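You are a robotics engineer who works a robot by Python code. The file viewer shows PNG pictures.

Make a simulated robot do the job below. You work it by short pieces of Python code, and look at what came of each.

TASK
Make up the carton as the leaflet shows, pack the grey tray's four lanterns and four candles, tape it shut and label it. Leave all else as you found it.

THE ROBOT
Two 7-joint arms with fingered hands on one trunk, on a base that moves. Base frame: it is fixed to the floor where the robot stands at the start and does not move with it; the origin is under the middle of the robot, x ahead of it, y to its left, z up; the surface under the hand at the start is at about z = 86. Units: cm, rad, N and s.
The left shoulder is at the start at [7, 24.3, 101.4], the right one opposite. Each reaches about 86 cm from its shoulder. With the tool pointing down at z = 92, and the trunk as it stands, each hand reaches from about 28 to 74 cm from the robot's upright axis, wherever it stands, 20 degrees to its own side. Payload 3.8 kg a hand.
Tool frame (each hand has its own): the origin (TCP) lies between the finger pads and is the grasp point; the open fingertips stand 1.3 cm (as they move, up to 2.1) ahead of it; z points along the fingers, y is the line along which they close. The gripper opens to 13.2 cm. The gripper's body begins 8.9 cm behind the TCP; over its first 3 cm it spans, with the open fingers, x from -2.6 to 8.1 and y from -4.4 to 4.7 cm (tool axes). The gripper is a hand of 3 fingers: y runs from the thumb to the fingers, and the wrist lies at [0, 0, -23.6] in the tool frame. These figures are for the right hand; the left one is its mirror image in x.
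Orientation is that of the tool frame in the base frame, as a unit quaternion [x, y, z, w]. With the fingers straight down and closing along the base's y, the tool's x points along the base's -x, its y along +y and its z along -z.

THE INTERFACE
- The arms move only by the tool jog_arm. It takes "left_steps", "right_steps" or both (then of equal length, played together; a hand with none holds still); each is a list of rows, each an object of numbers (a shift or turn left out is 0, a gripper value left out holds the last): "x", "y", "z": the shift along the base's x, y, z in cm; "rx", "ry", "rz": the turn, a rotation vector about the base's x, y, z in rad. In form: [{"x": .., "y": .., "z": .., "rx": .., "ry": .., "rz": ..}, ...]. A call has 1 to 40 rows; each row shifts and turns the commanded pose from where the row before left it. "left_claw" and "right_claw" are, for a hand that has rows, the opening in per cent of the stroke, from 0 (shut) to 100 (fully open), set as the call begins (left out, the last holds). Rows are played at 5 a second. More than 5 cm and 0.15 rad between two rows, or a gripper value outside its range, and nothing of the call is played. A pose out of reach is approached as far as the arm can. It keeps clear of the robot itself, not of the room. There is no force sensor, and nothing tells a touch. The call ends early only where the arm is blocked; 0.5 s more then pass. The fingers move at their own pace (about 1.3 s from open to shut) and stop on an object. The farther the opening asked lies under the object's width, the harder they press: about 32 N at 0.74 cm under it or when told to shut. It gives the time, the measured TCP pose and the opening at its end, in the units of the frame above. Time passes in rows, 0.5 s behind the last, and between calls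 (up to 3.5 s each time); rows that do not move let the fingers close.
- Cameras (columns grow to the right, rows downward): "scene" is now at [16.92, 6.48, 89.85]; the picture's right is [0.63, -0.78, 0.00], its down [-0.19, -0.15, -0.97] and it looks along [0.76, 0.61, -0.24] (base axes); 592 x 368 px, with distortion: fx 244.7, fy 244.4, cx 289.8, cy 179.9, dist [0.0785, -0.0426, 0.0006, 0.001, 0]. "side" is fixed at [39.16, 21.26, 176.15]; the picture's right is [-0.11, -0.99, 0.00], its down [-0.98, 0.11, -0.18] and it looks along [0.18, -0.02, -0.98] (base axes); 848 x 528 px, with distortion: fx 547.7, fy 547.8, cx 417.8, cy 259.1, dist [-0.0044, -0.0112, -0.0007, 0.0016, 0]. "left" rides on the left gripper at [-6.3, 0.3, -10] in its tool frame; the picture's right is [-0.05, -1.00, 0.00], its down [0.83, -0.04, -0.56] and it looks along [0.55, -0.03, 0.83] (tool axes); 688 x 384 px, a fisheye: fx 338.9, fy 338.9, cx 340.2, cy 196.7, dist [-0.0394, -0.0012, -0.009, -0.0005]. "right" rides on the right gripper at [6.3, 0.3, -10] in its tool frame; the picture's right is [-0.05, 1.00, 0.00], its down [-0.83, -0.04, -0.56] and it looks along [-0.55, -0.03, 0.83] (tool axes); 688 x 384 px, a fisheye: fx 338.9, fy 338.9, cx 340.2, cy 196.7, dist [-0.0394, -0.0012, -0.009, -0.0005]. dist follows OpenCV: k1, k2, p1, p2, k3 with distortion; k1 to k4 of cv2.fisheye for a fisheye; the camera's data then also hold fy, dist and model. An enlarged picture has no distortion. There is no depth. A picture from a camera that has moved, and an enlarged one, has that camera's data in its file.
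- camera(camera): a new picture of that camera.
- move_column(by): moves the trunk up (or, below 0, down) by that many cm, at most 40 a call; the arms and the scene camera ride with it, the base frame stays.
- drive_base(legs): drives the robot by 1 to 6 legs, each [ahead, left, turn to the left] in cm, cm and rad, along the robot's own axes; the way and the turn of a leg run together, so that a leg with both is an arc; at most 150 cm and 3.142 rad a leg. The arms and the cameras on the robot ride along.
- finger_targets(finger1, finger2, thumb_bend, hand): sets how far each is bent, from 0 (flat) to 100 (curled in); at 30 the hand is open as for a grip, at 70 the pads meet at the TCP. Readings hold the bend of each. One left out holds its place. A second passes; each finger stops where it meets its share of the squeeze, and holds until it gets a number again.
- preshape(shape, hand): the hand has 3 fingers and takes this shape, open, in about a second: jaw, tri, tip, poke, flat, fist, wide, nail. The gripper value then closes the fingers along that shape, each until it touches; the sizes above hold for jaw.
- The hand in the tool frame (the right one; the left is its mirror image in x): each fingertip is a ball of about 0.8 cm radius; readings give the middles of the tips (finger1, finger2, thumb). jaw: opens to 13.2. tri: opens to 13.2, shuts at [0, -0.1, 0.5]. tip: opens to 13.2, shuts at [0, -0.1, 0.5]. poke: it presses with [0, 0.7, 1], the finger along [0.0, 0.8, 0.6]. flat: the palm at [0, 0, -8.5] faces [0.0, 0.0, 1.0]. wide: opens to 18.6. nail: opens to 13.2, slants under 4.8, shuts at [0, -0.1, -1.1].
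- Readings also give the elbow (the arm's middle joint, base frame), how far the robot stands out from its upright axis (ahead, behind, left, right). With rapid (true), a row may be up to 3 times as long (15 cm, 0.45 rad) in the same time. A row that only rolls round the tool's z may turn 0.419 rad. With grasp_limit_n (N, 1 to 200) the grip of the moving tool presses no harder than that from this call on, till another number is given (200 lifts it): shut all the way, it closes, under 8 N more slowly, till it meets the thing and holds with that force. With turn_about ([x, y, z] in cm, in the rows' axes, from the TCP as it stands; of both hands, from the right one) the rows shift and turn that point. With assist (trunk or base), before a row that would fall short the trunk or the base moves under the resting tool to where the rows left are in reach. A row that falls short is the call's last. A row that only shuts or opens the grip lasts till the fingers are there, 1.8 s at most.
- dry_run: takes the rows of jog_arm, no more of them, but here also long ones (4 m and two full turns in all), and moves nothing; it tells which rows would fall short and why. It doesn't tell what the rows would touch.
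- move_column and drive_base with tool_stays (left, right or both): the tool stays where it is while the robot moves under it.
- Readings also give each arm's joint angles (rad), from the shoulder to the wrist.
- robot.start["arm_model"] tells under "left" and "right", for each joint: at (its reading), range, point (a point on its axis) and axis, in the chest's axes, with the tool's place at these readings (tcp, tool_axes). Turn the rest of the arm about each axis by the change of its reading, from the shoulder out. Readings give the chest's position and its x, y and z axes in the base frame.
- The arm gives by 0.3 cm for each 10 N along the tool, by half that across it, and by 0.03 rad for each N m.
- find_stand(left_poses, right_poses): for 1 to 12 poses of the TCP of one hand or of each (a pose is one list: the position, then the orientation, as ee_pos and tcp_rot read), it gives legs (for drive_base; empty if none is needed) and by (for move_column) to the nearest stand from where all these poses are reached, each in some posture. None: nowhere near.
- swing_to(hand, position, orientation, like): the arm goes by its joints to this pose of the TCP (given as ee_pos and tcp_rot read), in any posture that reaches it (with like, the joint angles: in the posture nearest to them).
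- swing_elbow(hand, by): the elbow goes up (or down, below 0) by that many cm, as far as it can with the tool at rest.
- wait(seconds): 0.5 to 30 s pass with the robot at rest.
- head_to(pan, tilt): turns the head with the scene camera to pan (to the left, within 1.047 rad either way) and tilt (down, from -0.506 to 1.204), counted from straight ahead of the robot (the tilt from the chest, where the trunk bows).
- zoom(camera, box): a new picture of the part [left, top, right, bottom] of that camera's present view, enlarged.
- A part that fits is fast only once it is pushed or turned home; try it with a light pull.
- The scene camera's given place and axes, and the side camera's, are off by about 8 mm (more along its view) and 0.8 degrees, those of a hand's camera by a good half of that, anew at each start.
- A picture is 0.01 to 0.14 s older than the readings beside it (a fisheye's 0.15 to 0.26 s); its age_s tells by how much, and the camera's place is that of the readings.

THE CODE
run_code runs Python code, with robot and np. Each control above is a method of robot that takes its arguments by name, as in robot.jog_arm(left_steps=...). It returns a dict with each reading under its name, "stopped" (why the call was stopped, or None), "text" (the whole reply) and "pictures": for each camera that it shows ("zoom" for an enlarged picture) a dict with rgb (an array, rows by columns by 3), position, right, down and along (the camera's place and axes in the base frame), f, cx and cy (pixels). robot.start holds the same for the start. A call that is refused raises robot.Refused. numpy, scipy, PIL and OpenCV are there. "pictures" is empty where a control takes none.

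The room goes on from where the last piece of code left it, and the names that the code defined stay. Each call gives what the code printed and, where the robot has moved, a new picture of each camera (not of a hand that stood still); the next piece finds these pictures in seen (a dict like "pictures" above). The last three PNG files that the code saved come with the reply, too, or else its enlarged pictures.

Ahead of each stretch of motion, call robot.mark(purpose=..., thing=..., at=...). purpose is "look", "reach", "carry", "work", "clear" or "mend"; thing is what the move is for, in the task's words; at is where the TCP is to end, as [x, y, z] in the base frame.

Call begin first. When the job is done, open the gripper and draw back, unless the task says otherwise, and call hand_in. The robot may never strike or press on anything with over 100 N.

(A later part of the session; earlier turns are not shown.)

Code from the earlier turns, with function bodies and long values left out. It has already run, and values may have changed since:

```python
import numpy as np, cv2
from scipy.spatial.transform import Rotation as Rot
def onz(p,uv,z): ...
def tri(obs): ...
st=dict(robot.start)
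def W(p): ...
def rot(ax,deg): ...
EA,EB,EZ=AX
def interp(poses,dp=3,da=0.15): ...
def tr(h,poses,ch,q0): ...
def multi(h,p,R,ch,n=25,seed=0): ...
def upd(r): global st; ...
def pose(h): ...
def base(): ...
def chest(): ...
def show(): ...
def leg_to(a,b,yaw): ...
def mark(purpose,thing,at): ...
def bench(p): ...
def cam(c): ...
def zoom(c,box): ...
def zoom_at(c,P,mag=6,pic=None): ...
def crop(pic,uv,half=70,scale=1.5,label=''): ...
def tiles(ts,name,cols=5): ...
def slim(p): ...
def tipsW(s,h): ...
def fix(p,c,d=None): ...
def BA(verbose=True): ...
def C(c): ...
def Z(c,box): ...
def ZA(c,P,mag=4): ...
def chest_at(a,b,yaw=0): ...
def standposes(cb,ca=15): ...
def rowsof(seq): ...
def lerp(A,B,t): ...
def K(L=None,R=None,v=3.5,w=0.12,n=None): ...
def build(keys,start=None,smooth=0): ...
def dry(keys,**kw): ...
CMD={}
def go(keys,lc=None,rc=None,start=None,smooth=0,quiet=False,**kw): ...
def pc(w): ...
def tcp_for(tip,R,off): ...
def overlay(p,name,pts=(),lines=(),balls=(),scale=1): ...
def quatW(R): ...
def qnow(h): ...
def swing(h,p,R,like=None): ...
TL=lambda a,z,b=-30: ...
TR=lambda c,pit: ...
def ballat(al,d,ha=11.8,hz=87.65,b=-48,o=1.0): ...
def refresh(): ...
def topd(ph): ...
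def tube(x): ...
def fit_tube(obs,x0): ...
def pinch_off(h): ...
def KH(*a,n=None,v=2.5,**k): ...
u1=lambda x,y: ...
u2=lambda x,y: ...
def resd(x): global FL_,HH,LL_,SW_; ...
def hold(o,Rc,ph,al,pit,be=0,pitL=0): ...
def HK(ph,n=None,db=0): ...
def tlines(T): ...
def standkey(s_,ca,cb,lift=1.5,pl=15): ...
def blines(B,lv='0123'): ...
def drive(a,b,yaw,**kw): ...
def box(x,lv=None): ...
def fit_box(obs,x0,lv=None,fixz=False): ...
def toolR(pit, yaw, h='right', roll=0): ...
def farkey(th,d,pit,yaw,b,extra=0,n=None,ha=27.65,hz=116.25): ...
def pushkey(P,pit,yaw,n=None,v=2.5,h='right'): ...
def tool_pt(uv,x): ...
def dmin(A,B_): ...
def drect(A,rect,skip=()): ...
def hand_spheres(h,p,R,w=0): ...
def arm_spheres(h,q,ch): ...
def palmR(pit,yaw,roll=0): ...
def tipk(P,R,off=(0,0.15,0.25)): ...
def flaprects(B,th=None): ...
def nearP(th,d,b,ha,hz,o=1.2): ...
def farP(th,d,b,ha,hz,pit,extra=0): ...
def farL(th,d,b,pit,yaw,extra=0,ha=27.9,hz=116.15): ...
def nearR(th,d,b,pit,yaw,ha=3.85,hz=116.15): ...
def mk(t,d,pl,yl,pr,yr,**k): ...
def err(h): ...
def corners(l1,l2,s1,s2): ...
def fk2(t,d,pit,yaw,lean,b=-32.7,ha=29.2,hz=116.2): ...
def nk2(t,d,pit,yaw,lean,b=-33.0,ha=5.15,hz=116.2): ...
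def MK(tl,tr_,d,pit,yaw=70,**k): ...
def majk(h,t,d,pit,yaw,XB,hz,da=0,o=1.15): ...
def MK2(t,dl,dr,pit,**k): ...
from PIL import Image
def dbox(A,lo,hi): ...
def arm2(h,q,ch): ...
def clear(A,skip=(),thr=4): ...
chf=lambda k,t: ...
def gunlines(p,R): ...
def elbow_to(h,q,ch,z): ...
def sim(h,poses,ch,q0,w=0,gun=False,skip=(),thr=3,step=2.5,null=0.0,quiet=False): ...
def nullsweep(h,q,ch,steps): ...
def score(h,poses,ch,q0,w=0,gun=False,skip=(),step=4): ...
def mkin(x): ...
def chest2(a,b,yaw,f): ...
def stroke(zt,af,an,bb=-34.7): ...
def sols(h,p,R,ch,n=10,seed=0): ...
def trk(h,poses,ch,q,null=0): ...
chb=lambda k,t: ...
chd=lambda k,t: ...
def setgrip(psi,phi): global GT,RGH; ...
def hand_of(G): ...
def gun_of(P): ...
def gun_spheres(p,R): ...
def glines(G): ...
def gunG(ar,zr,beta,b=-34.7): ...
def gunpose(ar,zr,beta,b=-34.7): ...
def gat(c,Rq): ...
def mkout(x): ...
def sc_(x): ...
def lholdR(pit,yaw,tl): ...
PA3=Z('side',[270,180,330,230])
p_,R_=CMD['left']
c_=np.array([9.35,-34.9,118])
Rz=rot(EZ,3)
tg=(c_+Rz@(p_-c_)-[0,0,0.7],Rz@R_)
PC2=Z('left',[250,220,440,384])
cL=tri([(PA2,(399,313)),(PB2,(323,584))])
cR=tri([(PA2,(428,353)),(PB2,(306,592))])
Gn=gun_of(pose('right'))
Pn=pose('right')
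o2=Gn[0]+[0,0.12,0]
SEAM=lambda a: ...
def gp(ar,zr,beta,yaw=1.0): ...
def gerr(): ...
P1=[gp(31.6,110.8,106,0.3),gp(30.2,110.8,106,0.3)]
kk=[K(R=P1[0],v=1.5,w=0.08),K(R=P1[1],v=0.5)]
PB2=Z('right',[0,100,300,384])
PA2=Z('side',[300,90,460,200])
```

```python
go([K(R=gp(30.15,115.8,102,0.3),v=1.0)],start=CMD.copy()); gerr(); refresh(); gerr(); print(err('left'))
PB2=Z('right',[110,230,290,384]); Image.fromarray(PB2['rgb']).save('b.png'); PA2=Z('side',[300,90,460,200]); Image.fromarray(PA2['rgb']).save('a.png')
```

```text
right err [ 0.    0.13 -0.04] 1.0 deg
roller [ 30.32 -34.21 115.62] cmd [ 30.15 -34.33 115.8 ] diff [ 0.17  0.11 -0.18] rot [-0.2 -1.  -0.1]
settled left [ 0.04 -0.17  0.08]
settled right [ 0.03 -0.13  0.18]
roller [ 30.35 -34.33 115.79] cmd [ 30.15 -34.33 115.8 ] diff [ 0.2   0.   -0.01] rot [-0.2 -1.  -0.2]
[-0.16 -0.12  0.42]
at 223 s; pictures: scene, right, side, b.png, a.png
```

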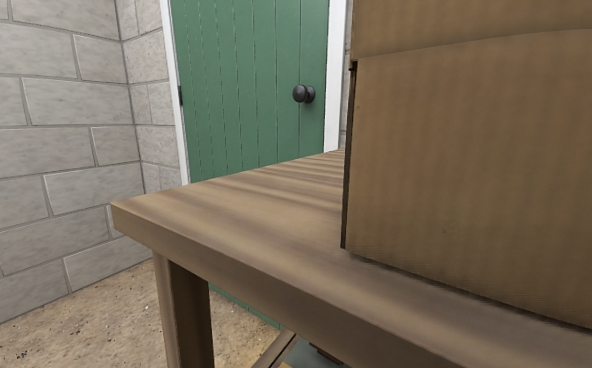

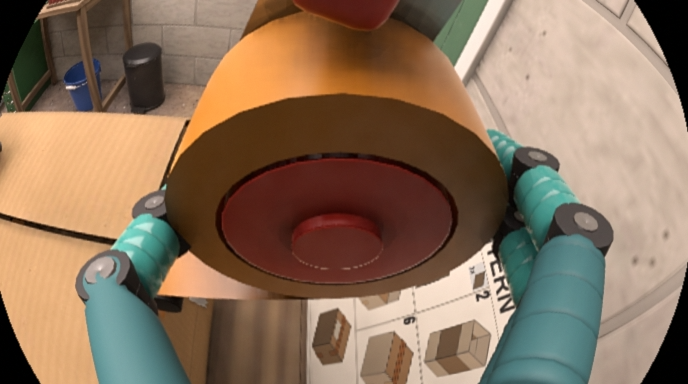

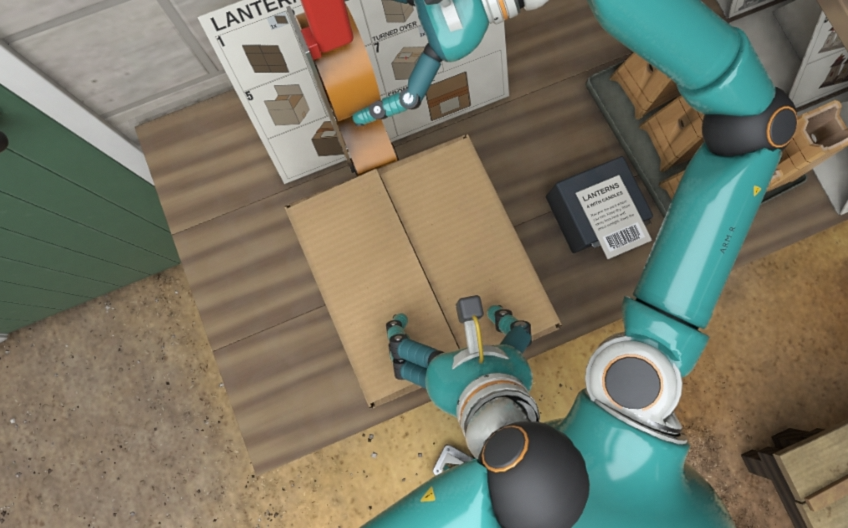

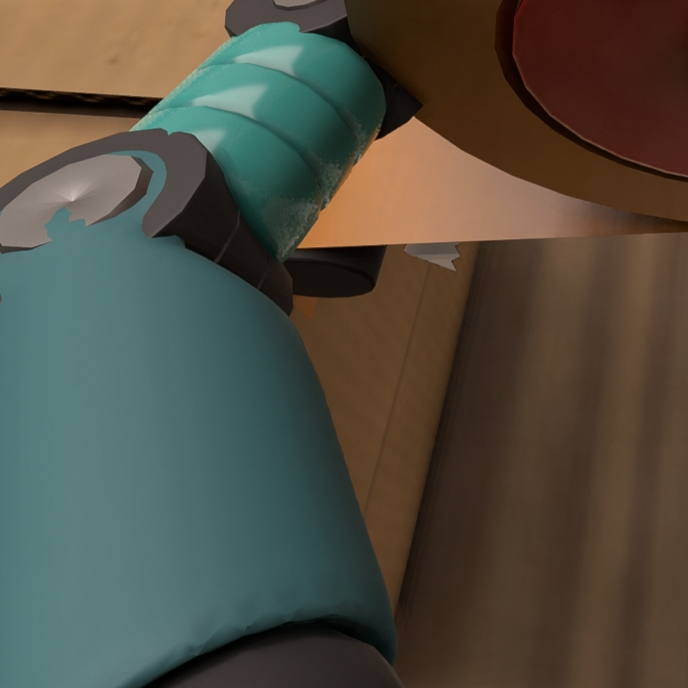

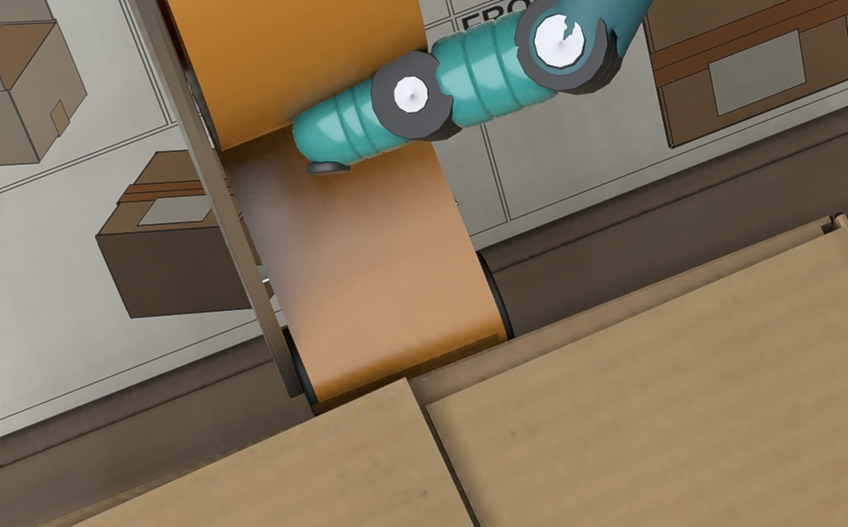

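```python
cc=np.array([28.85,116.3]); arc=[gp(cc[0]+1.28*np.cos(t),cc[1]+1.28*np.sin(t),102-10*t/(np.pi/2),0.3+1.5*t/(np.pi/2)) for t in np.radians([0,30,60,90])]
P2=gp(15.8,117.55,90,2)
print(dmin(hand_spheres('left',*pose('left'),8.5),hand_spheres('right',*P2,9.7)+gun_spheres(*P2)))
kk=[K(R=p,n=1) for p in arc]+[K(R=gp(27.5,117.55,91,2),n=1),K(R=P2,v=1.6)]
go(kk,start=CMD.copy()); gerr(); refresh(); gerr(); print(err('left'))
PB2=C('right'); PA2=Z('side',[280,100,560,400]); Image.fromarray(PA2['rgb']).save('a.png')
```

```text
(2.7, 'tip', 'roller')
right err [-0.22 -0.03 -0.01] 0.3 deg
roller [ 15.54 -34.88 117.57] cmd [ 15.8  -34.86 117.55] diff [-0.26 -0.02  0.02] rot [0.1 0.2 0. ]
settled left [-0.06 -0.13 -0.13]
settled right [0.19 0.03 0.23]
roller [ 15.73 -34.81 117.81] cmd [ 15.8  -34.86 117.55] diff [-0.07  0.05  0.26] rot [ 0.1  0.3 -0.2]
[-0.24 -0.08  0.32]
at 226 s; pictures: scene, right, side, a.png
```

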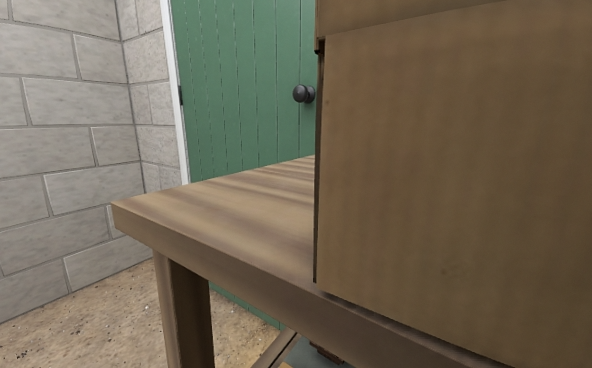

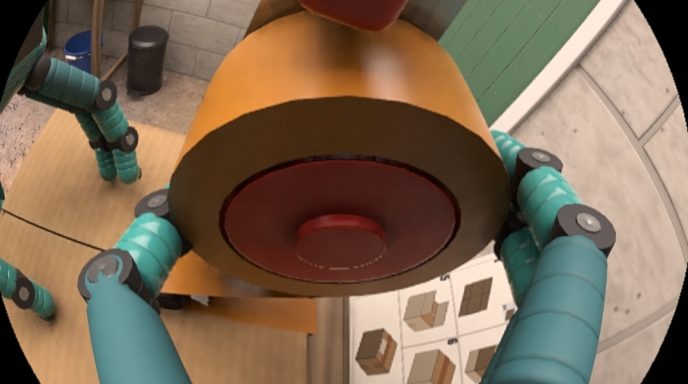

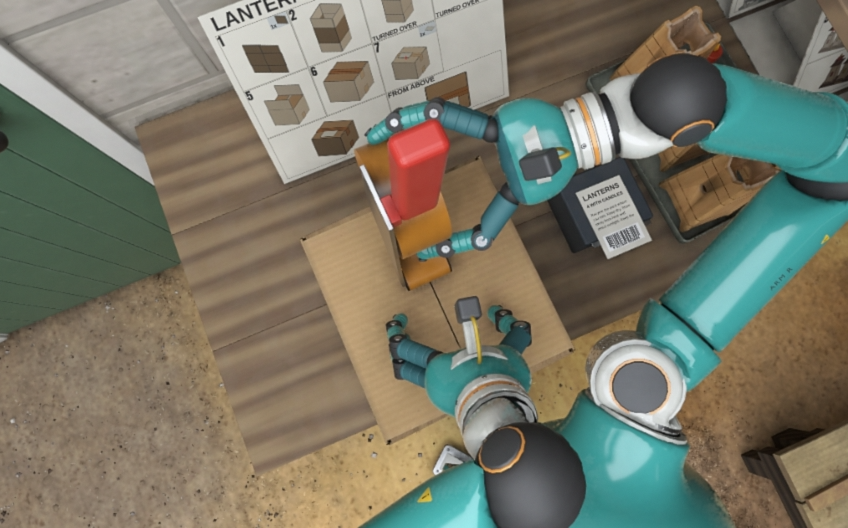

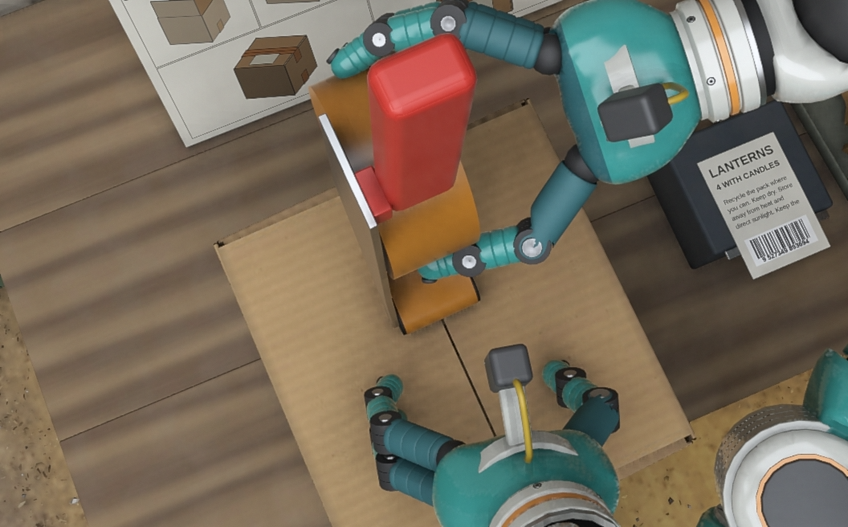

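```python
PL=C('left'); PS=C('side'); PSC=C('scene'); print(PSC['position'])
Image.fromarray(PL['rgb']).resize((1376,768)).save('a.png')
PB3=Z('right',[150,250,350,384]); Image.fromarray(PB3['rgb']).save('b.png')
PA3=Z('side',[360,320,640,500]); Image.fromarray(PA3['rgb']).save('c.png')
for n,uv in dict(FL=(303,238),FR=(480,157),NR=(572,351),NL=(388,443)).items(): print(n,onz(PS,uv,116.4))
print(tipsW(st,'left'))
```

```text
[ -9.04 -29.86  94.69]
FL [ 24.63 -23.62 116.4 ]
FR [ 25.97 -45.82 116.4 ]
NR [  1.91 -46.32 116.4 ]
NL [  0.53 -24.34 116.4 ]
[[ 11.78 -30.53 118.68]
 [  9.79 -29.89 117.37]
 [  8.79 -40.32 117.41]]
at 226 s; pictures: a.png, b.png, c.png
```

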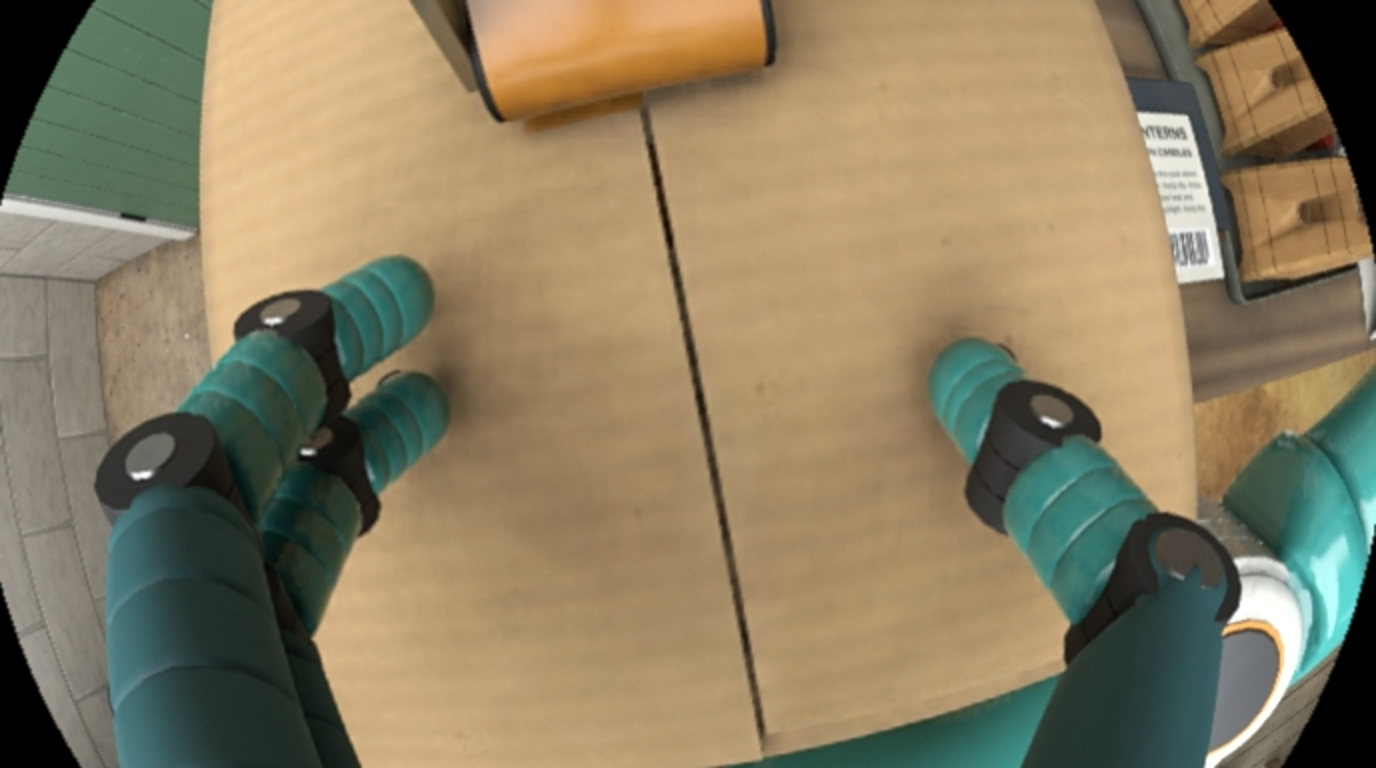

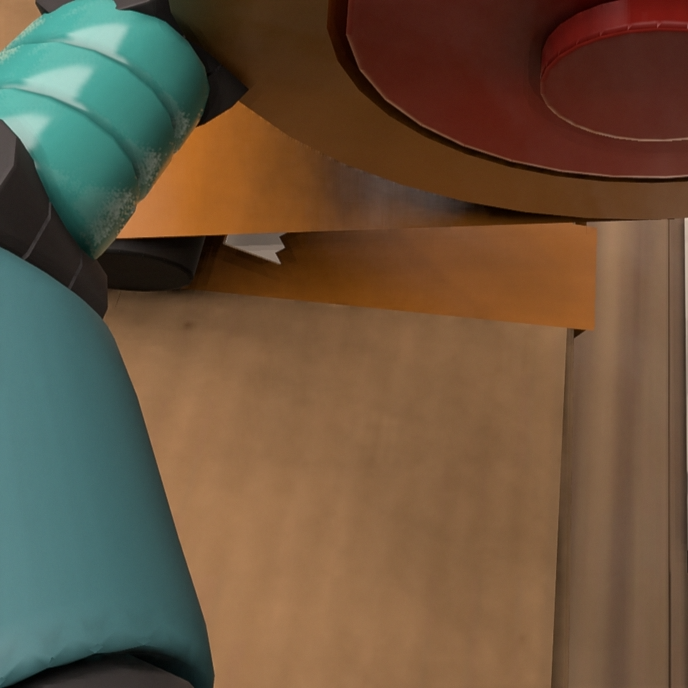

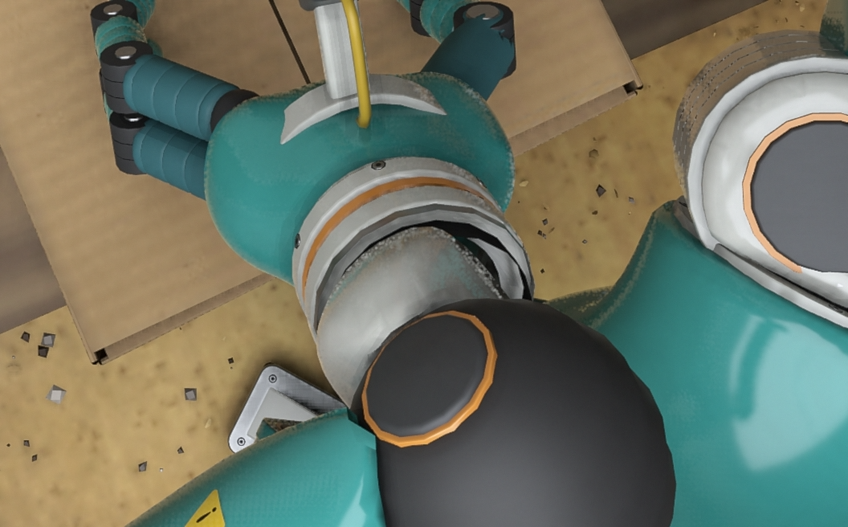

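```python
print([onz(PL,uv,116.5) for uv in((321.5,48.5),(352,210),(381.5,374))],'near wall',onz(PL,(400,377),116.3),onz(PL,(520,341),116.3))
print('side',[onz(PA3,uv,116.3) for uv in((100,363),(270,279),(510,147),(638,92))])
tl=np.array(st['left_fingertips']); RLA=rot(EB,-16)@toolR(45,-90,'left'); T_=tl@RLA.T; print(T_)
lowf=0 if T_[0,2]<T_[1,2] else 1
PLA=np.array([-0.35-T_[2,0],-27.0-T_[2,1],117.05-T_[lowf,2]]); print(PLA,PLA+T_)
pl0=pose('left')
pathL=[pl0,(pl0[0]+[-0.5,0.3,2.2],pl0[1]),(np.array([5.5,-30,122.]),lerp(pl0,(PLA,RLA),0.55)[1]),(PLA+[-1.2,0,3.2],RLA),(PLA+[-0.7,0,0.6],RLA),(PLA,RLA)]
RS=hand_spheres('right',*pose('right'),9.7)+gun_spheres(*pose('right'))
print([dmin(hand_spheres('left',p,R,8.5),RS)[0] for p,R in interp(pathL,dp=2)])
print([round(min(c[2]-r_ for c,r_,n in hand_spheres('left',p,R,8.5) if c[0]>0 and c[1]<-23.5),1) for p,R in interp(pathL,dp=2)])
qla=sim('left',pathL,chest(),qnow('left'),w=8.5,skip=('carton','tent'))
def body(ch): return [(ch[0]+ch[1]@np.array(c),r_,n) for c,r_,n in (((2,6,0),15,'chest'),((2,-6,0),15,'chest'),((19,0,-8),7,'head'),((2,19,2),8,'shL'),((2,-19,2),8,'shR'))]
SEAM=lambda a: -35.0+(min(max(a,1.2),25)-14)*0.025
for S3 in ((-46,-36,0),(-44,-37,-10),(-49,-36,0)):
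    print('==',S3); f=0.72; c3=chest2(*S3,f); bn=np.array(base()); chf=lambda k,t: chest2(*(bn+(np.array(S3)-bn)*t),f)
    PM=gp(8,117.55,85,2); q=sim('right',[pose('right'),PM],chest(),qnow('right'),w=9.7,gun=True,skip=('carton','tent'))
    q=sim('right',[PM,PM],chf,q,w=9.7,skip=('carton','tent')); sim('left',[(PLA,RLA)]*2,chf,qla,skip=('carton','tent'))
    PE=[PM,gp(1.5,117.55,50,2.5),gp(0.2,116.3,22,3),gp(0.2,110.8,18,3),gp(0.2,110.8,50,3)]
    q=sim('right',PE,c3,q,w=9.7,gun=True,skip=('carton','tent'))
    print([dmin(hand_spheres('right',*p,9.7)+gun_spheres(*p),body(c3)) for p in PE[2:]],[dmin(hand_spheres('right',*p,9.7)+gun_spheres(*p),hand_spheres('left',PLA,RLA,8.5))[0] for p in interp(PE)])
```

```text
[array([ 15.07, -35.18, 116.5 ]), array([  8.62, -35.36, 116.5 ]), array([  1.27, -35.58, 116.5 ])] near wall [  0.8  -36.38 116.3 ] [  1.22 -42.25 116.3 ]
side [array([  0.36, -24.39, 116.3 ]), array([  0.75, -31.19, 116.3 ]), array([  1.75, -41.23, 116.3 ]), array([  1.78, -46.47, 116.3 ])]
[[ 4.65 -1.19  1.89]
 [ 5.28  0.47  0.18]
 [-4.99 -0.35 -1.69]]
[  4.64 -26.65 116.87] [[  9.29 -27.84 118.76]
 [  9.92 -26.18 117.05]
 [ -0.35 -27.   115.18]]
[2.7, 3.3, 4.0, 4.2, 4.5, 4.9, 5.3, 5.6, 5.9, 6.2, 6.6, 7.0, 7.4, 7.9, 7.3, 6.8, 6.2]
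[np.float64(116.5), np.float64(117.6), np.float64(118.7), np.float64(119.0), np.float64(119.2), np.float64(119.5), np.float64(119.7), np.float64(119.9), np.float64(120.1), np.float64(119.6), np.float64(119.1), np.float64(119.9), np.float64(119.7), np.float64(119.5), np.float64(118.2), np.float64(116.9), np.float64(116.3)]
l [  9.  -34.8 120.3] q [ 2.77  0.53 -1.02  1.63  1.85 -1.63  2.6 ] err 0.0 marg 0.20 elb [-12.  -7. 131.] {}
l [  5.5 -30.  122. ] q [ 2.4   0.79 -0.7   1.87  1.95 -1.46  1.82] err 0.0 marg 0.25 elb [-13.   5. 123.] {}
l [  3.4 -26.7 120.1] q [ 2.1   0.76 -0.48  1.82  2.15 -1.52  1.07] err 0.0 marg 0.49 elb [-12.   8. 115.] {}
l [  3.9 -26.7 117.5] q [ 2.04  0.76 -0.5   1.87  2.12 -1.49  1.06] err 0.0 marg 0.50 elb [-12.   8. 113.] {}
l [  4.6 -26.7 116.9] q [ 2.03  0.75 -0.51  1.86  2.1  -1.48  1.04] err 0.0 marg 0.52 elb [-12.   8. 112.] {}
== (-46, -36, 0)
r [ 13.  -35.5 128.4] q [ 1.96  2.34 -0.51  2.29  2.57 -0.76  1.01] err 0.0 marg 0.23 elb [  5. -83. 119.] {}
r [ 13.  -35.5 128.4] q [ 2.04  0.91 -0.65  1.19  2.16 -1.18  0.44] err 0.0 marg 0.39 elb [ -9. -71. 115.] {}
l [  4.6 -26.7 116.9] q [ 1.81  1.13 -0.46  1.68  1.95 -1.52  1.02] err 0.0 marg 0.48 elb [-13.   7. 112.] {}
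r [ -0.6 -36.  129.3] q [ 1.84  1.21 -0.5   1.95  1.95 -0.77  0.44] err 0.0 marg 0.57 elb [-14. -80. 113.] {}
r [ -7.2 -36.3 125.7] q [ 1.61  1.36 -0.4   2.32  1.64 -0.45  0.33] err 0.0 marg 0.19 elb [-18. -85. 111.] {}
r [ -7.8 -36.3 119.6] q [ 1.41  1.38 -0.42  2.45  1.39 -0.32  0.38] err 0.0 marg 0.06 elb [-20. -86. 108.] {}
r [ -1.9 -36.  122.6] q [ 1.67  1.28 -0.51  2.13  1.91 -0.62  0.43] err 0.0 marg 0.13 elb [-16. -83. 110.] {}
[(12.8, 'handle', 'chest'), (6.8, 'handle', 'chest'), (19.6, 'cam', 'chest')] [3.7, 3.9, 4.3, 5.1, 5.4, 5.1, 4.9, 4.8, 4.7, 4.7, 4.6, 4.9, 5.1, 5.2, 5.1, 4.9, 4.7]
== (-44, -37, -10)
r [ 13.  -35.5 128.4] q [ 1.96  2.34 -0.51  2.29  2.57 -0.76  1.01] err 0.0 marg 0.23 elb [  5. -83. 119.] {}
r [ 13.  -35.5 128.4] q [ 2.12  0.65 -0.64  1.05  2.13 -1.2   0.39] err 0.0 marg 0.40 elb [-10. -70. 116.] {}
l [  4.6 -26.7 116.9] q [ 1.58  1.45 -0.24  1.87  2.07 -1.5   1.1 ] err 0.0 marg 0.51 elb [-10.   9. 112.] {}
r [ -0.6 -36.  129.3] q [ 1.92  0.94 -0.54  1.87  1.88 -0.8   0.43] err 0.0 marg 0.64 elb [-14. -80. 113.] {}
r [ -7.2 -36.3 125.7] q [ 1.73  1.06 -0.5   2.26  1.54 -0.54  0.33] err 0.0 marg 0.26 elb [-17. -84. 109.] {}
r [ -7.8 -36.3 119.6] q [ 1.56  1.06 -0.54  2.38  1.34 -0.44  0.32] err 0.0 marg 0.13 elb [-19. -85. 105.] {}
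r [ -1.9 -36.  122.6] q [ 1.77  1.   -0.58  2.06  1.81 -0.67  0.44] err 0.0 marg 0.20 elb [-16. -82. 109.] {}
[(11.1, 'handle', 'chest'), (4.8, 'handle', 'chest'), (17.2, 'plate', 'chest')] [3.7, 3.9, 4.3, 5.1, 5.4, 5.1, 4.9, 4.8, 4.7, 4.7, 4.6, 4.9, 5.1, 5.2, 5.1, 4.9, 4.7]
== (-49, -36, 0)
r [ 13.  -35.5 128.4] q [ 1.96  2.34 -0.51  2.29  2.57 -0.76  1.01] err 0.0 marg 0.23 elb [  5. -83. 119.] {}
r [ 13.  -35.5 128.4] q [ 2.09  0.84 -0.67  0.99  2.17 -1.24  0.33] err 0.0 marg 0.41 elb [-11. -69. 116.] {}
l [  4.6 -26.7 116.9] q [ 1.85  1.09 -0.5   1.56  1.92 -1.54  0.94] err 0.0 marg 0.47 elb [-15.   6. 112.] {}
r [ -0.6 -36.  129.3] q [ 1.85  1.16 -0.52  1.85  1.98 -0.8   0.33] err 0.0 marg 0.67 elb [-16. -79. 113.] {}
r [ -7.2 -36.3 125.7] q [ 1.6   1.3  -0.42  2.23  1.73 -0.48  0.17] err 0.0 marg 0.28 elb [-20. -84. 110.] {}
r [ -7.8 -36.3 119.6] q [ 1.42  1.33 -0.44  2.35  1.56 -0.33  0.14] err 0.0 marg 0.16 elb [-22. -85. 107.] {}
r [ -1.9 -36.  122.6] q [ 1.67  1.22 -0.52  2.03  1.94 -0.66  0.32] err 0.0 marg 0.23 elb [-18. -82. 110.] {}
[(14.7, 'handle', 'chest'), (9.0, 'handle', 'chest'), (22.1, 'cam', 'chest')] [3.7, 3.9, 4.3, 5.1, 5.4, 5.1, 4.9, 4.8, 4.7, 4.7, 4.6, 4.9, 5.1, 5.2, 5.1, 4.9, 4.7]
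at 226 s; pictures: none, as the robot has not moved
```

```python
PLA=PLA+[-0.15,0,-0.1]
pathL=[(pl0[0]+[-0.5,0.3,2.2],pl0[1]),(np.array([5.5,-30,122.]),lerp(pl0,(PLA,RLA),0.55)[1]),(PLA+[-1.2,0,3.2],RLA),(PLA+[-0.7,0,0.6],RLA),(PLA,RLA)]
mark('reach','carton',PLA)
kk=[K(L=pathL[0],v=1.5),K(L=pathL[1],w=0.14),K(L=pathL[2],w=0.14),K(L=pathL[3],v=1.5),K(L=pathL[4],n=2)]
r=dry(kk)
if 'every row is in reach' in r['text']:
    go(kk,start=CMD.copy()); refresh(); show(); gerr(); print(tipsW(st,'left'),err('left'))
    PA2=Z('side',[280,180,600,480]); Image.fromarray(PA2['rgb']).save('a.png')
```

```text
17 rows: every row is in reach
left fingertips at the last pose, as now bent (base frame): [[40.2, 24.2, 118.4], [40.3, 26.0, 116.8], [30.8, 22.4, 114.7]]
left err [-0.02 -0.08  0.26] 0.4 deg
settled right [ 0.16 -0.14  0.26]
left [  4.41 -26.75 117.  ] z [ 0.2  -0.71 -0.68] y [ 0.96 -0.    0.28] w 8.46 q [ 2.02  0.74 -0.49  1.87  2.1  -1.49  1.05] elb [-11.66   7.87 111.89]
right [ 21.68 -35.4  128.21] z [ 0.12  0.95 -0.29] y [0.88 0.03 0.47] w 9.69 q [ 1.93  2.22 -0.68  2.09  2.57 -0.81  0.85] elb [  9.53 -81.16 118.71]
base [-25.55 -40.61  36.38] trunk [-37.0, 11.2] t 230.0
roller [ 15.75 -35.03 117.83] cmd [ 15.8  -34.86 117.55] diff [-0.05 -0.16  0.28] rot [-0.   0.  -0.1]
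[[  9.05 -27.94 118.91]
 [  9.45 -26.36 117.23]
 [ -0.57 -27.1  115.29]] [-0.08 -0.1   0.23]
at 230 s; pictures: scene, left, side, a.png
```

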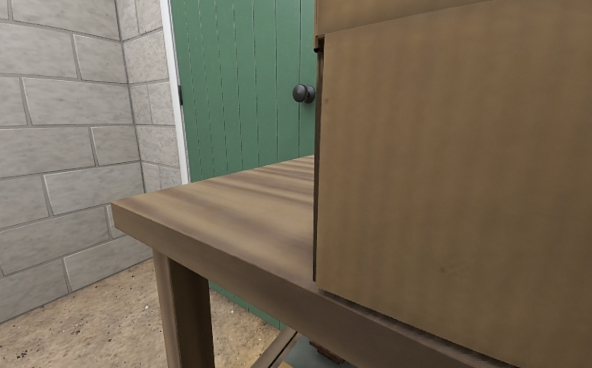

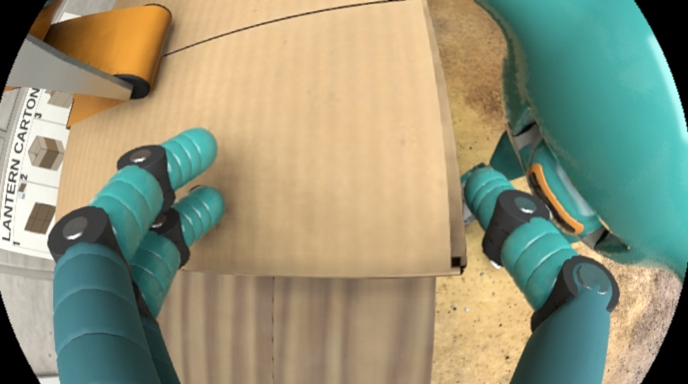

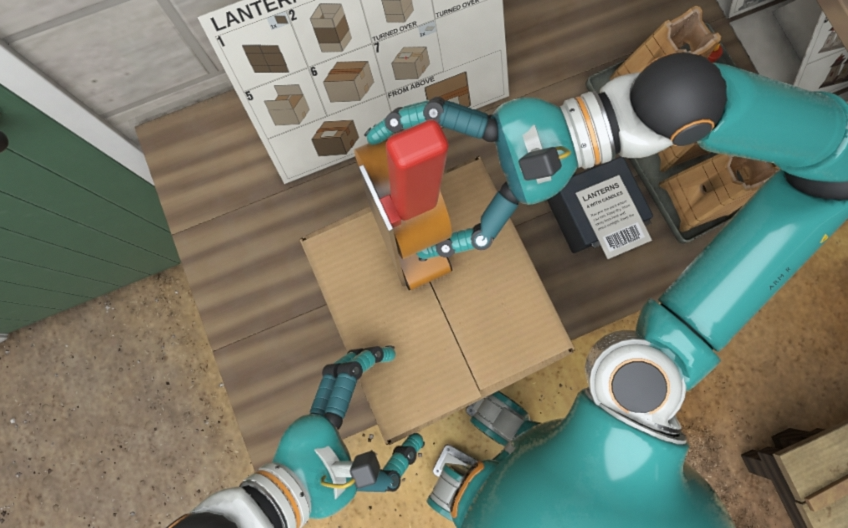

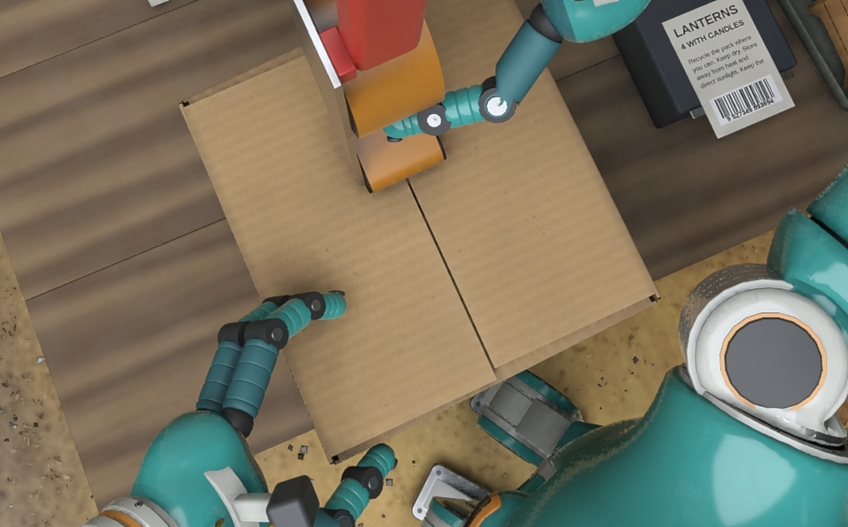

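```python
SEAM=lambda a: -35.15+(min(max(a,1.0),25)-14)*0.028
PM=gp(8,117.55,86,2); mark('work','tape on the bottom seam',PM[0])
kk=[K(R=PM,v=1.4)]
r=dry(kk,start=CMD.copy())
if 'every row is in reach' in r['text']:
    go(kk,start=CMD.copy()); gerr(); print(err('left'))
    PS=C('side'); PA2=Z('side',[280,180,600,480]); Image.fromarray(PA2['rgb']).save('a.png')
```

```text
7 rows: every row is in reach
right fingertips at the last pose, as now bent (base frame): [[50.1, 19.9, 132.1], [51.5, 19.5, 130.2], [41.5, 16.7, 125.0]]
right err [-0.06  0.03 -0.03] 0.4 deg
roller [  7.88 -35.32 117.54] cmd [  8.   -35.32 117.55] diff [-0.12 -0.   -0.01] rot [-0.2  0.3 -0.1]
[-0.02 -0.05  0.26]
at 232 s; pictures: scene, right, side, a.png
```

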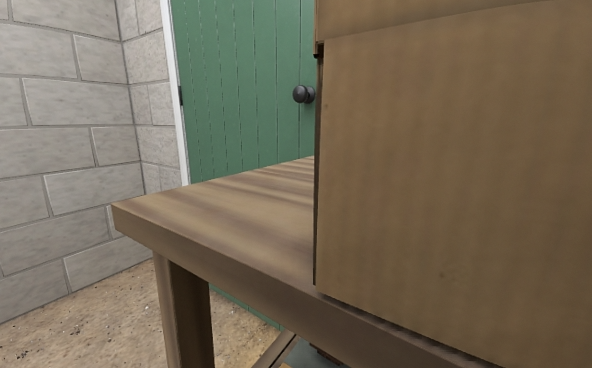

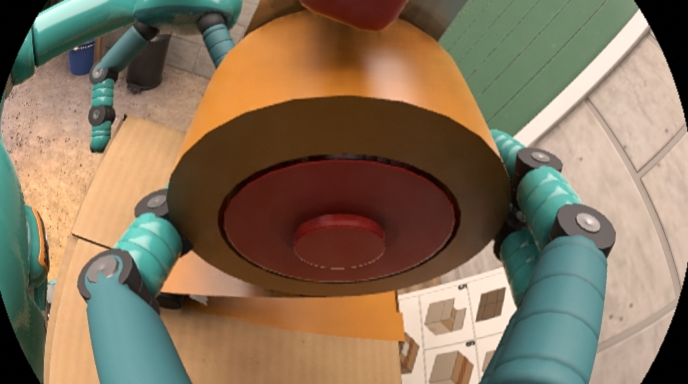

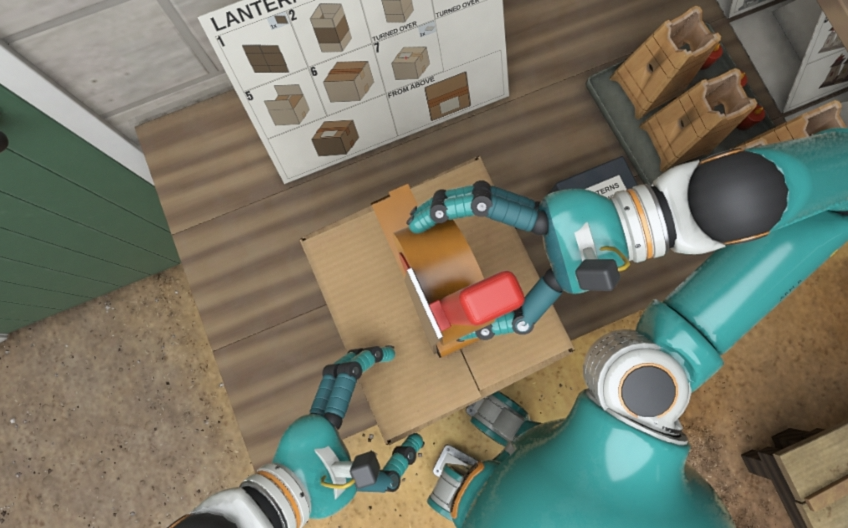

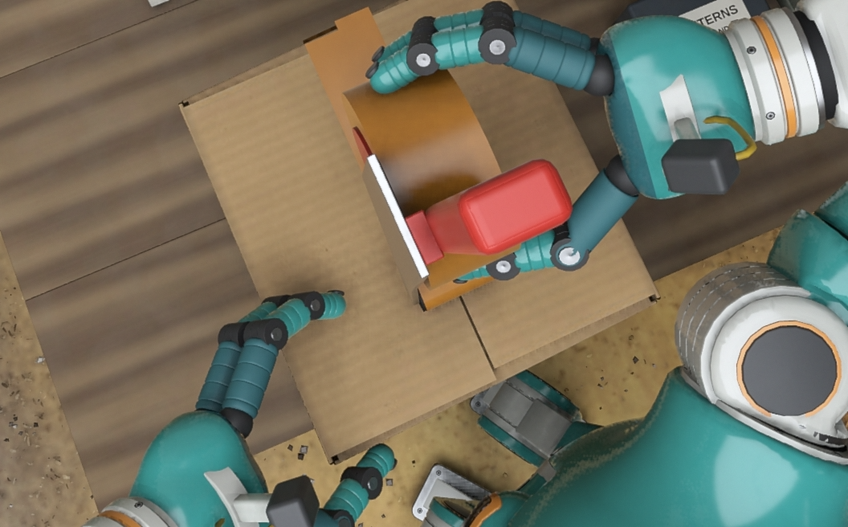

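```python
S3=(-48,-36,0)
pb={h:pose(h) for h in ('left','right')}
r=drive(*S3,tool_stays='both'); print(r['stopped']); show(); gerr(); print(err('left'),err('right'))
for h in pb: print(h,pose(h)[0]-pb[h][0])
PSC=Z('scene',[170,0,430,200]); Image.fromarray(PSC['rgb']).save('b.png')
PA2=Z('side',[280,180,600,480]); Image.fromarray(PA2['rgb']).save('a.png')
```

```text
base [-48.39 -36.    -0.4 ]
None
left [  4.16 -26.63 117.02] z [ 0.2  -0.71 -0.67] y [0.96 0.   0.28] w 8.47 q [ 1.87  1.12 -0.45  1.64  1.92 -1.55  0.99] elb [-13.38   6.46 111.48]
right [ 12.72 -35.62 128.33] z [ 0.14  0.95 -0.28] y [0.85 0.03 0.52] w 9.67 q [ 2.15  0.92 -0.75  1.09  2.25 -1.18  0.39] elb [-10.54 -70.59 116.82]
base [-48.39 -36.    -0.4 ] trunk [-37.0, 11.2] t 237.6
roller [  7.43 -35.22 117.61] cmd [  8.   -35.32 117.55] diff [-0.57  0.1   0.06] rot [-0.   0.6 -0.2]
[-0.33  0.03  0.25] [-0.47  0.08  0.01]
left [-0.31  0.08 -0.01]
right [-0.4   0.05  0.04]
at 238 s; pictures: scene, right, side, b.png, a.png
```

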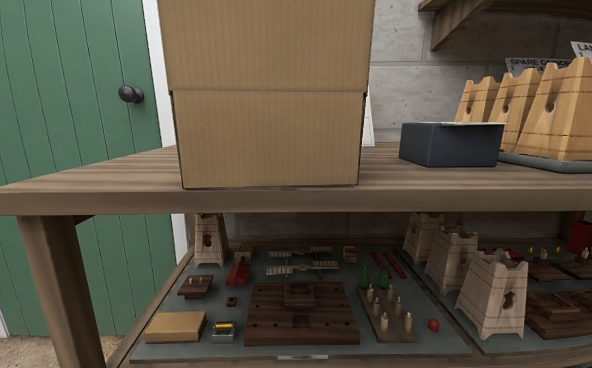

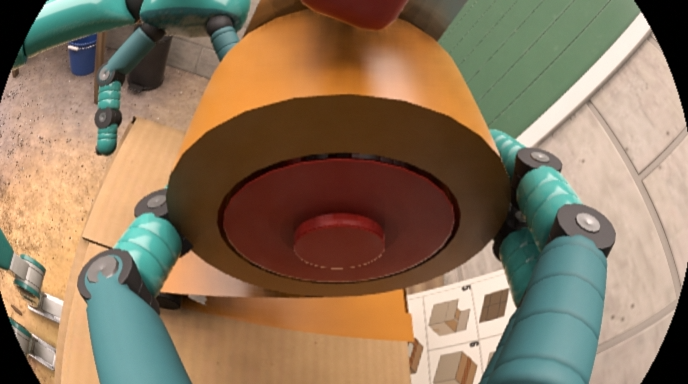

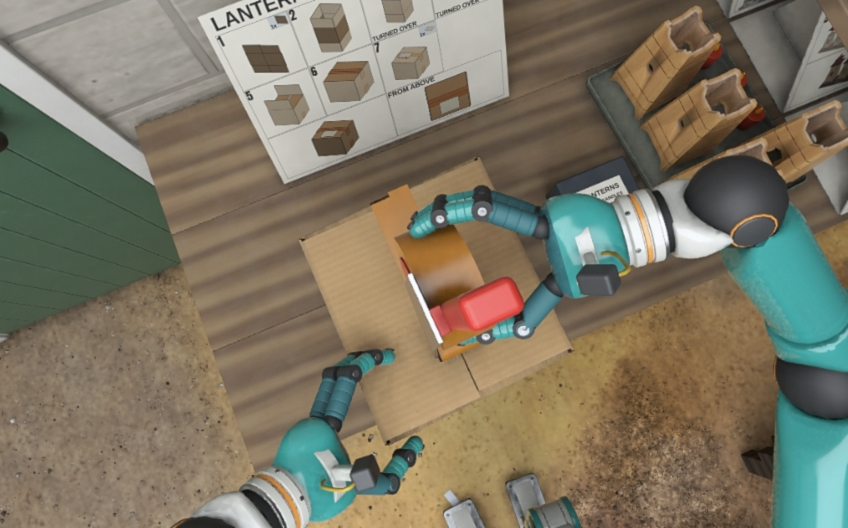

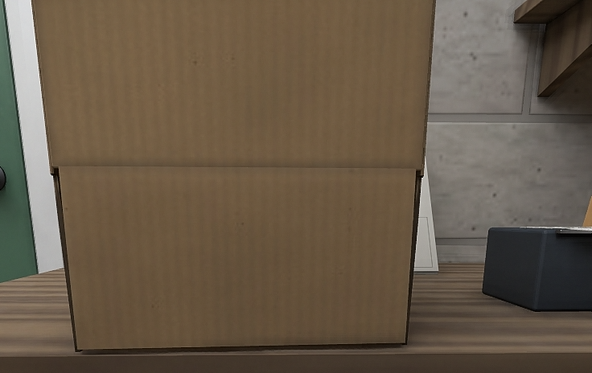

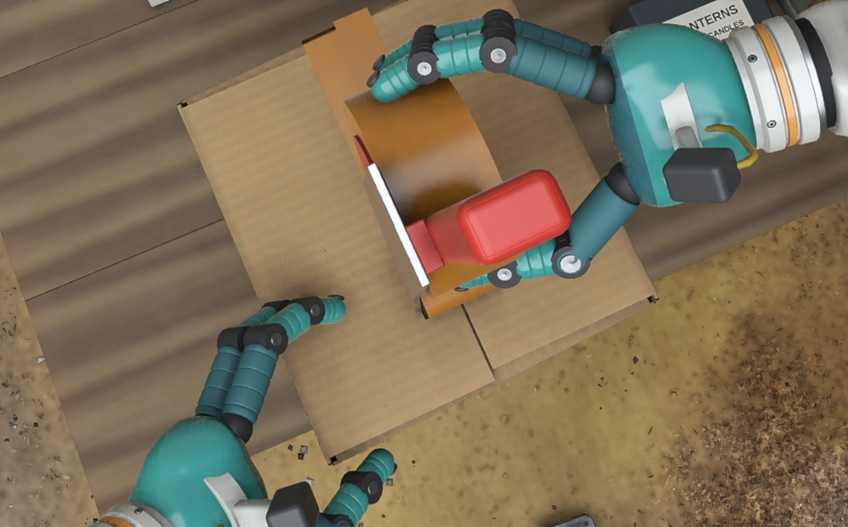

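```python
mark('look','tape on the bottom seam',pose('right')[0])
r=upd(robot.head_to(pan=0.0,tilt=-0.4)); refresh()
print([onz(PA2,uv,116.3) for uv in((335,465),(497,381),(654,303))], onz(PA2,(493,372),116.5), st['right_fingertips'])
Gn=gun_of(pose('right')); PSC=C('scene'); PS2=ZA('scene',np.array([2,-35.3,117]),3); overlay(PS2,'b.png',lines=glines(Gn)+[((1.1,-24,116.3),(1.1,-46,116.3))],scale=2)
overlay(PA2,'a.png',lines=glines(Gn)); print(PSC['position'],PSC['along'])
```

```text
settled left [-0.19  0.03 -0.09]
settled right [-0.02 -0.    0.25]
[array([  0.27, -24.35, 116.3 ]), array([  1.1 , -35.31, 116.3 ]), array([  1.74, -46.18, 116.3 ])] [  1.7  -35.27 116.5 ] [[1.17, 5.92, 0.47], [-1.12, 5.78, 0.49], [-0.04, -5.7, 0.5]]
[-29.   -37.14  97.34] [ 1.   -0.01  0.01]
at 239 s; pictures: scene, side, b.png, a.png
```

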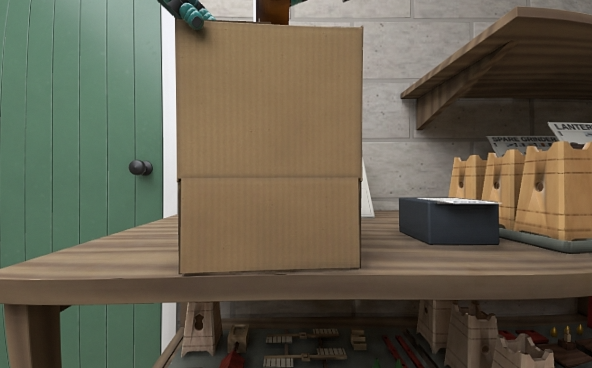

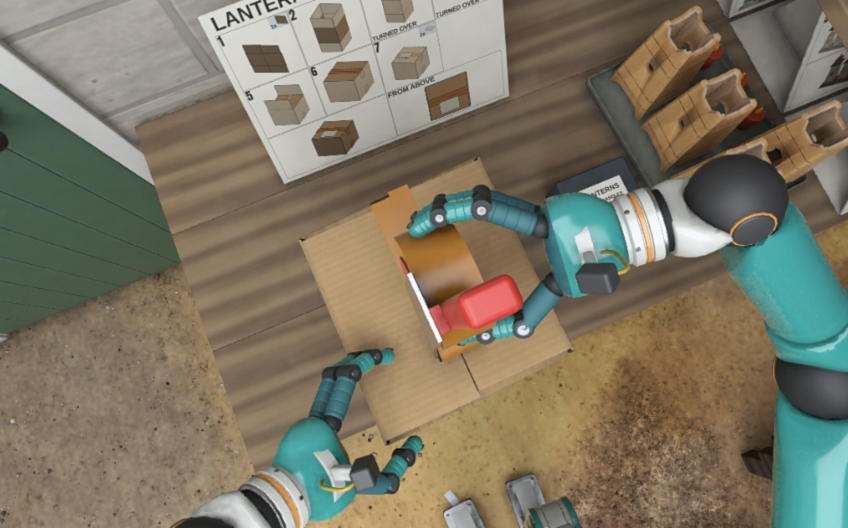

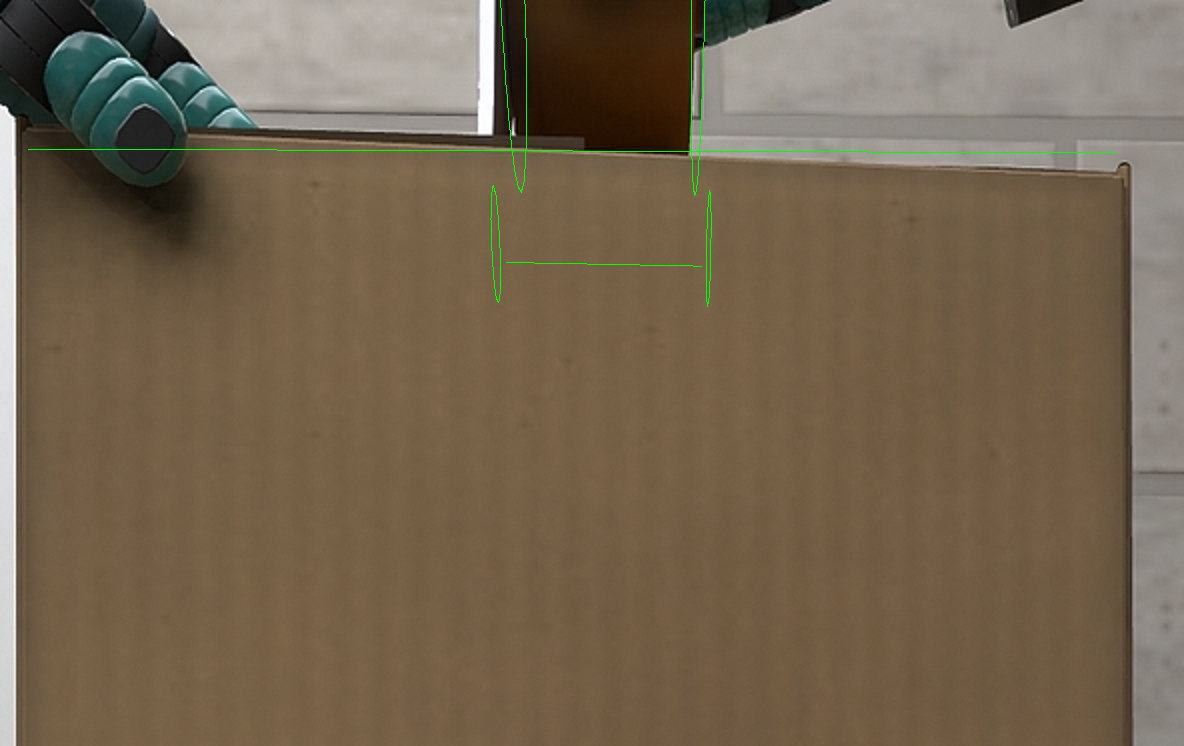

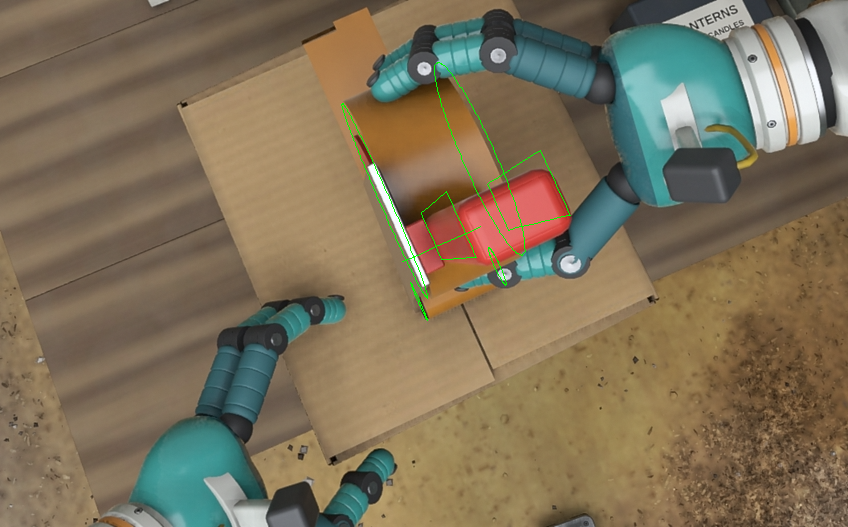

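```python
SEAM=lambda a: -35.15+(min(max(a,1.0),25)-14)*0.02
cc=np.array([1.35,116.3]); arc=[gp(cc[0]-1.27*np.sin(t),cc[1]+1.27*np.cos(t),56-30*t/(np.pi/2),2+1.9*t/(np.pi/2)) for t in np.radians([0,22,45,68,90])]
PE=gp(0.1,109.3,23,3.9)
s0={'left':(pose('left')[0]+[0.05,0,-0.0],pose('left')[1]),'right':gp(7.45,117.75,86.3,1.8)}
Lp=(s0['left'][0]+[0,0,-0.15],s0['left'][1])
kk=[K(L=Lp,R=gp(6.6,117.58,82,2),n=1),K(R=arc[0],v=1.5,w=0.1)]+[K(R=p,n=2) for p in arc[1:]]+[K(R=PE,v=1.1)]
mark('work','tape on the bottom seam',PE[0])
r=dry(kk)
if 'every row is in reach' in r['text']:
    go(kk); gerr(); refresh(); gerr(); print(err('left')); show()
    PS2=ZA('scene',np.array([1,-35.3,112]),3); Image.fromarray(PS2['rgb']).resize((1184,746)).save('b.png')
    PA2=Z('side',[280,180,600,480]); Image.fromarray(PA2['rgb']).save('a.png')
```

```text
24 rows: every row is in reach
left fingertips at the last pose, as now bent (base frame): [[39.8, 24.1, 118.7], [39.8, 25.8, 117.0], [30.4, 22.3, 115.0]]
right fingertips at the last pose, as now bent (base frame): [[25.2, 11.7, 124.2], [27.6, 11.7, 124.3], [27.4, 12.0, 112.8]]
left err [0.17 0.01 0.17] 0.4 deg
right err [-0.07 -0.06 -0.36] 0.4 deg
roller [  0.06 -35.54 108.96] cmd [  0.1  -35.41 109.3 ] diff [-0.04 -0.13 -0.34] rot [-0.3 -0.1 -0.1]
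settled right [ 0.02 -0.14  0.17]
roller [  0.07 -35.63 109.12] cmd [  0.1  -35.41 109.3 ] diff [-0.03 -0.22 -0.18] rot [-0.1 -0.1  0. ]
[ 0.09 -0.06  0.06]
left [  4.18 -26.62 116.88] z [ 0.21 -0.71 -0.68] y [ 0.96 -0.    0.29] w 8.51 q [ 1.86  1.12 -0.45  1.64  1.92 -1.54  0.99] elb [-13.54   6.64 111.24]
right [ -7.15 -36.67 118.61] z [0.26 0.96 0.03] y [-0.09 -0.    1.  ] w 9.66 q [ 1.51  1.43 -0.53  2.37  1.68 -0.26  0.13] elb [-22.08 -86.35 108.5 ]
base [-48.4 -36.   -0.4] trunk [-37.0, 11.2] t 243.8
at 244 s; pictures: scene, right, side, b.png, a.png
```

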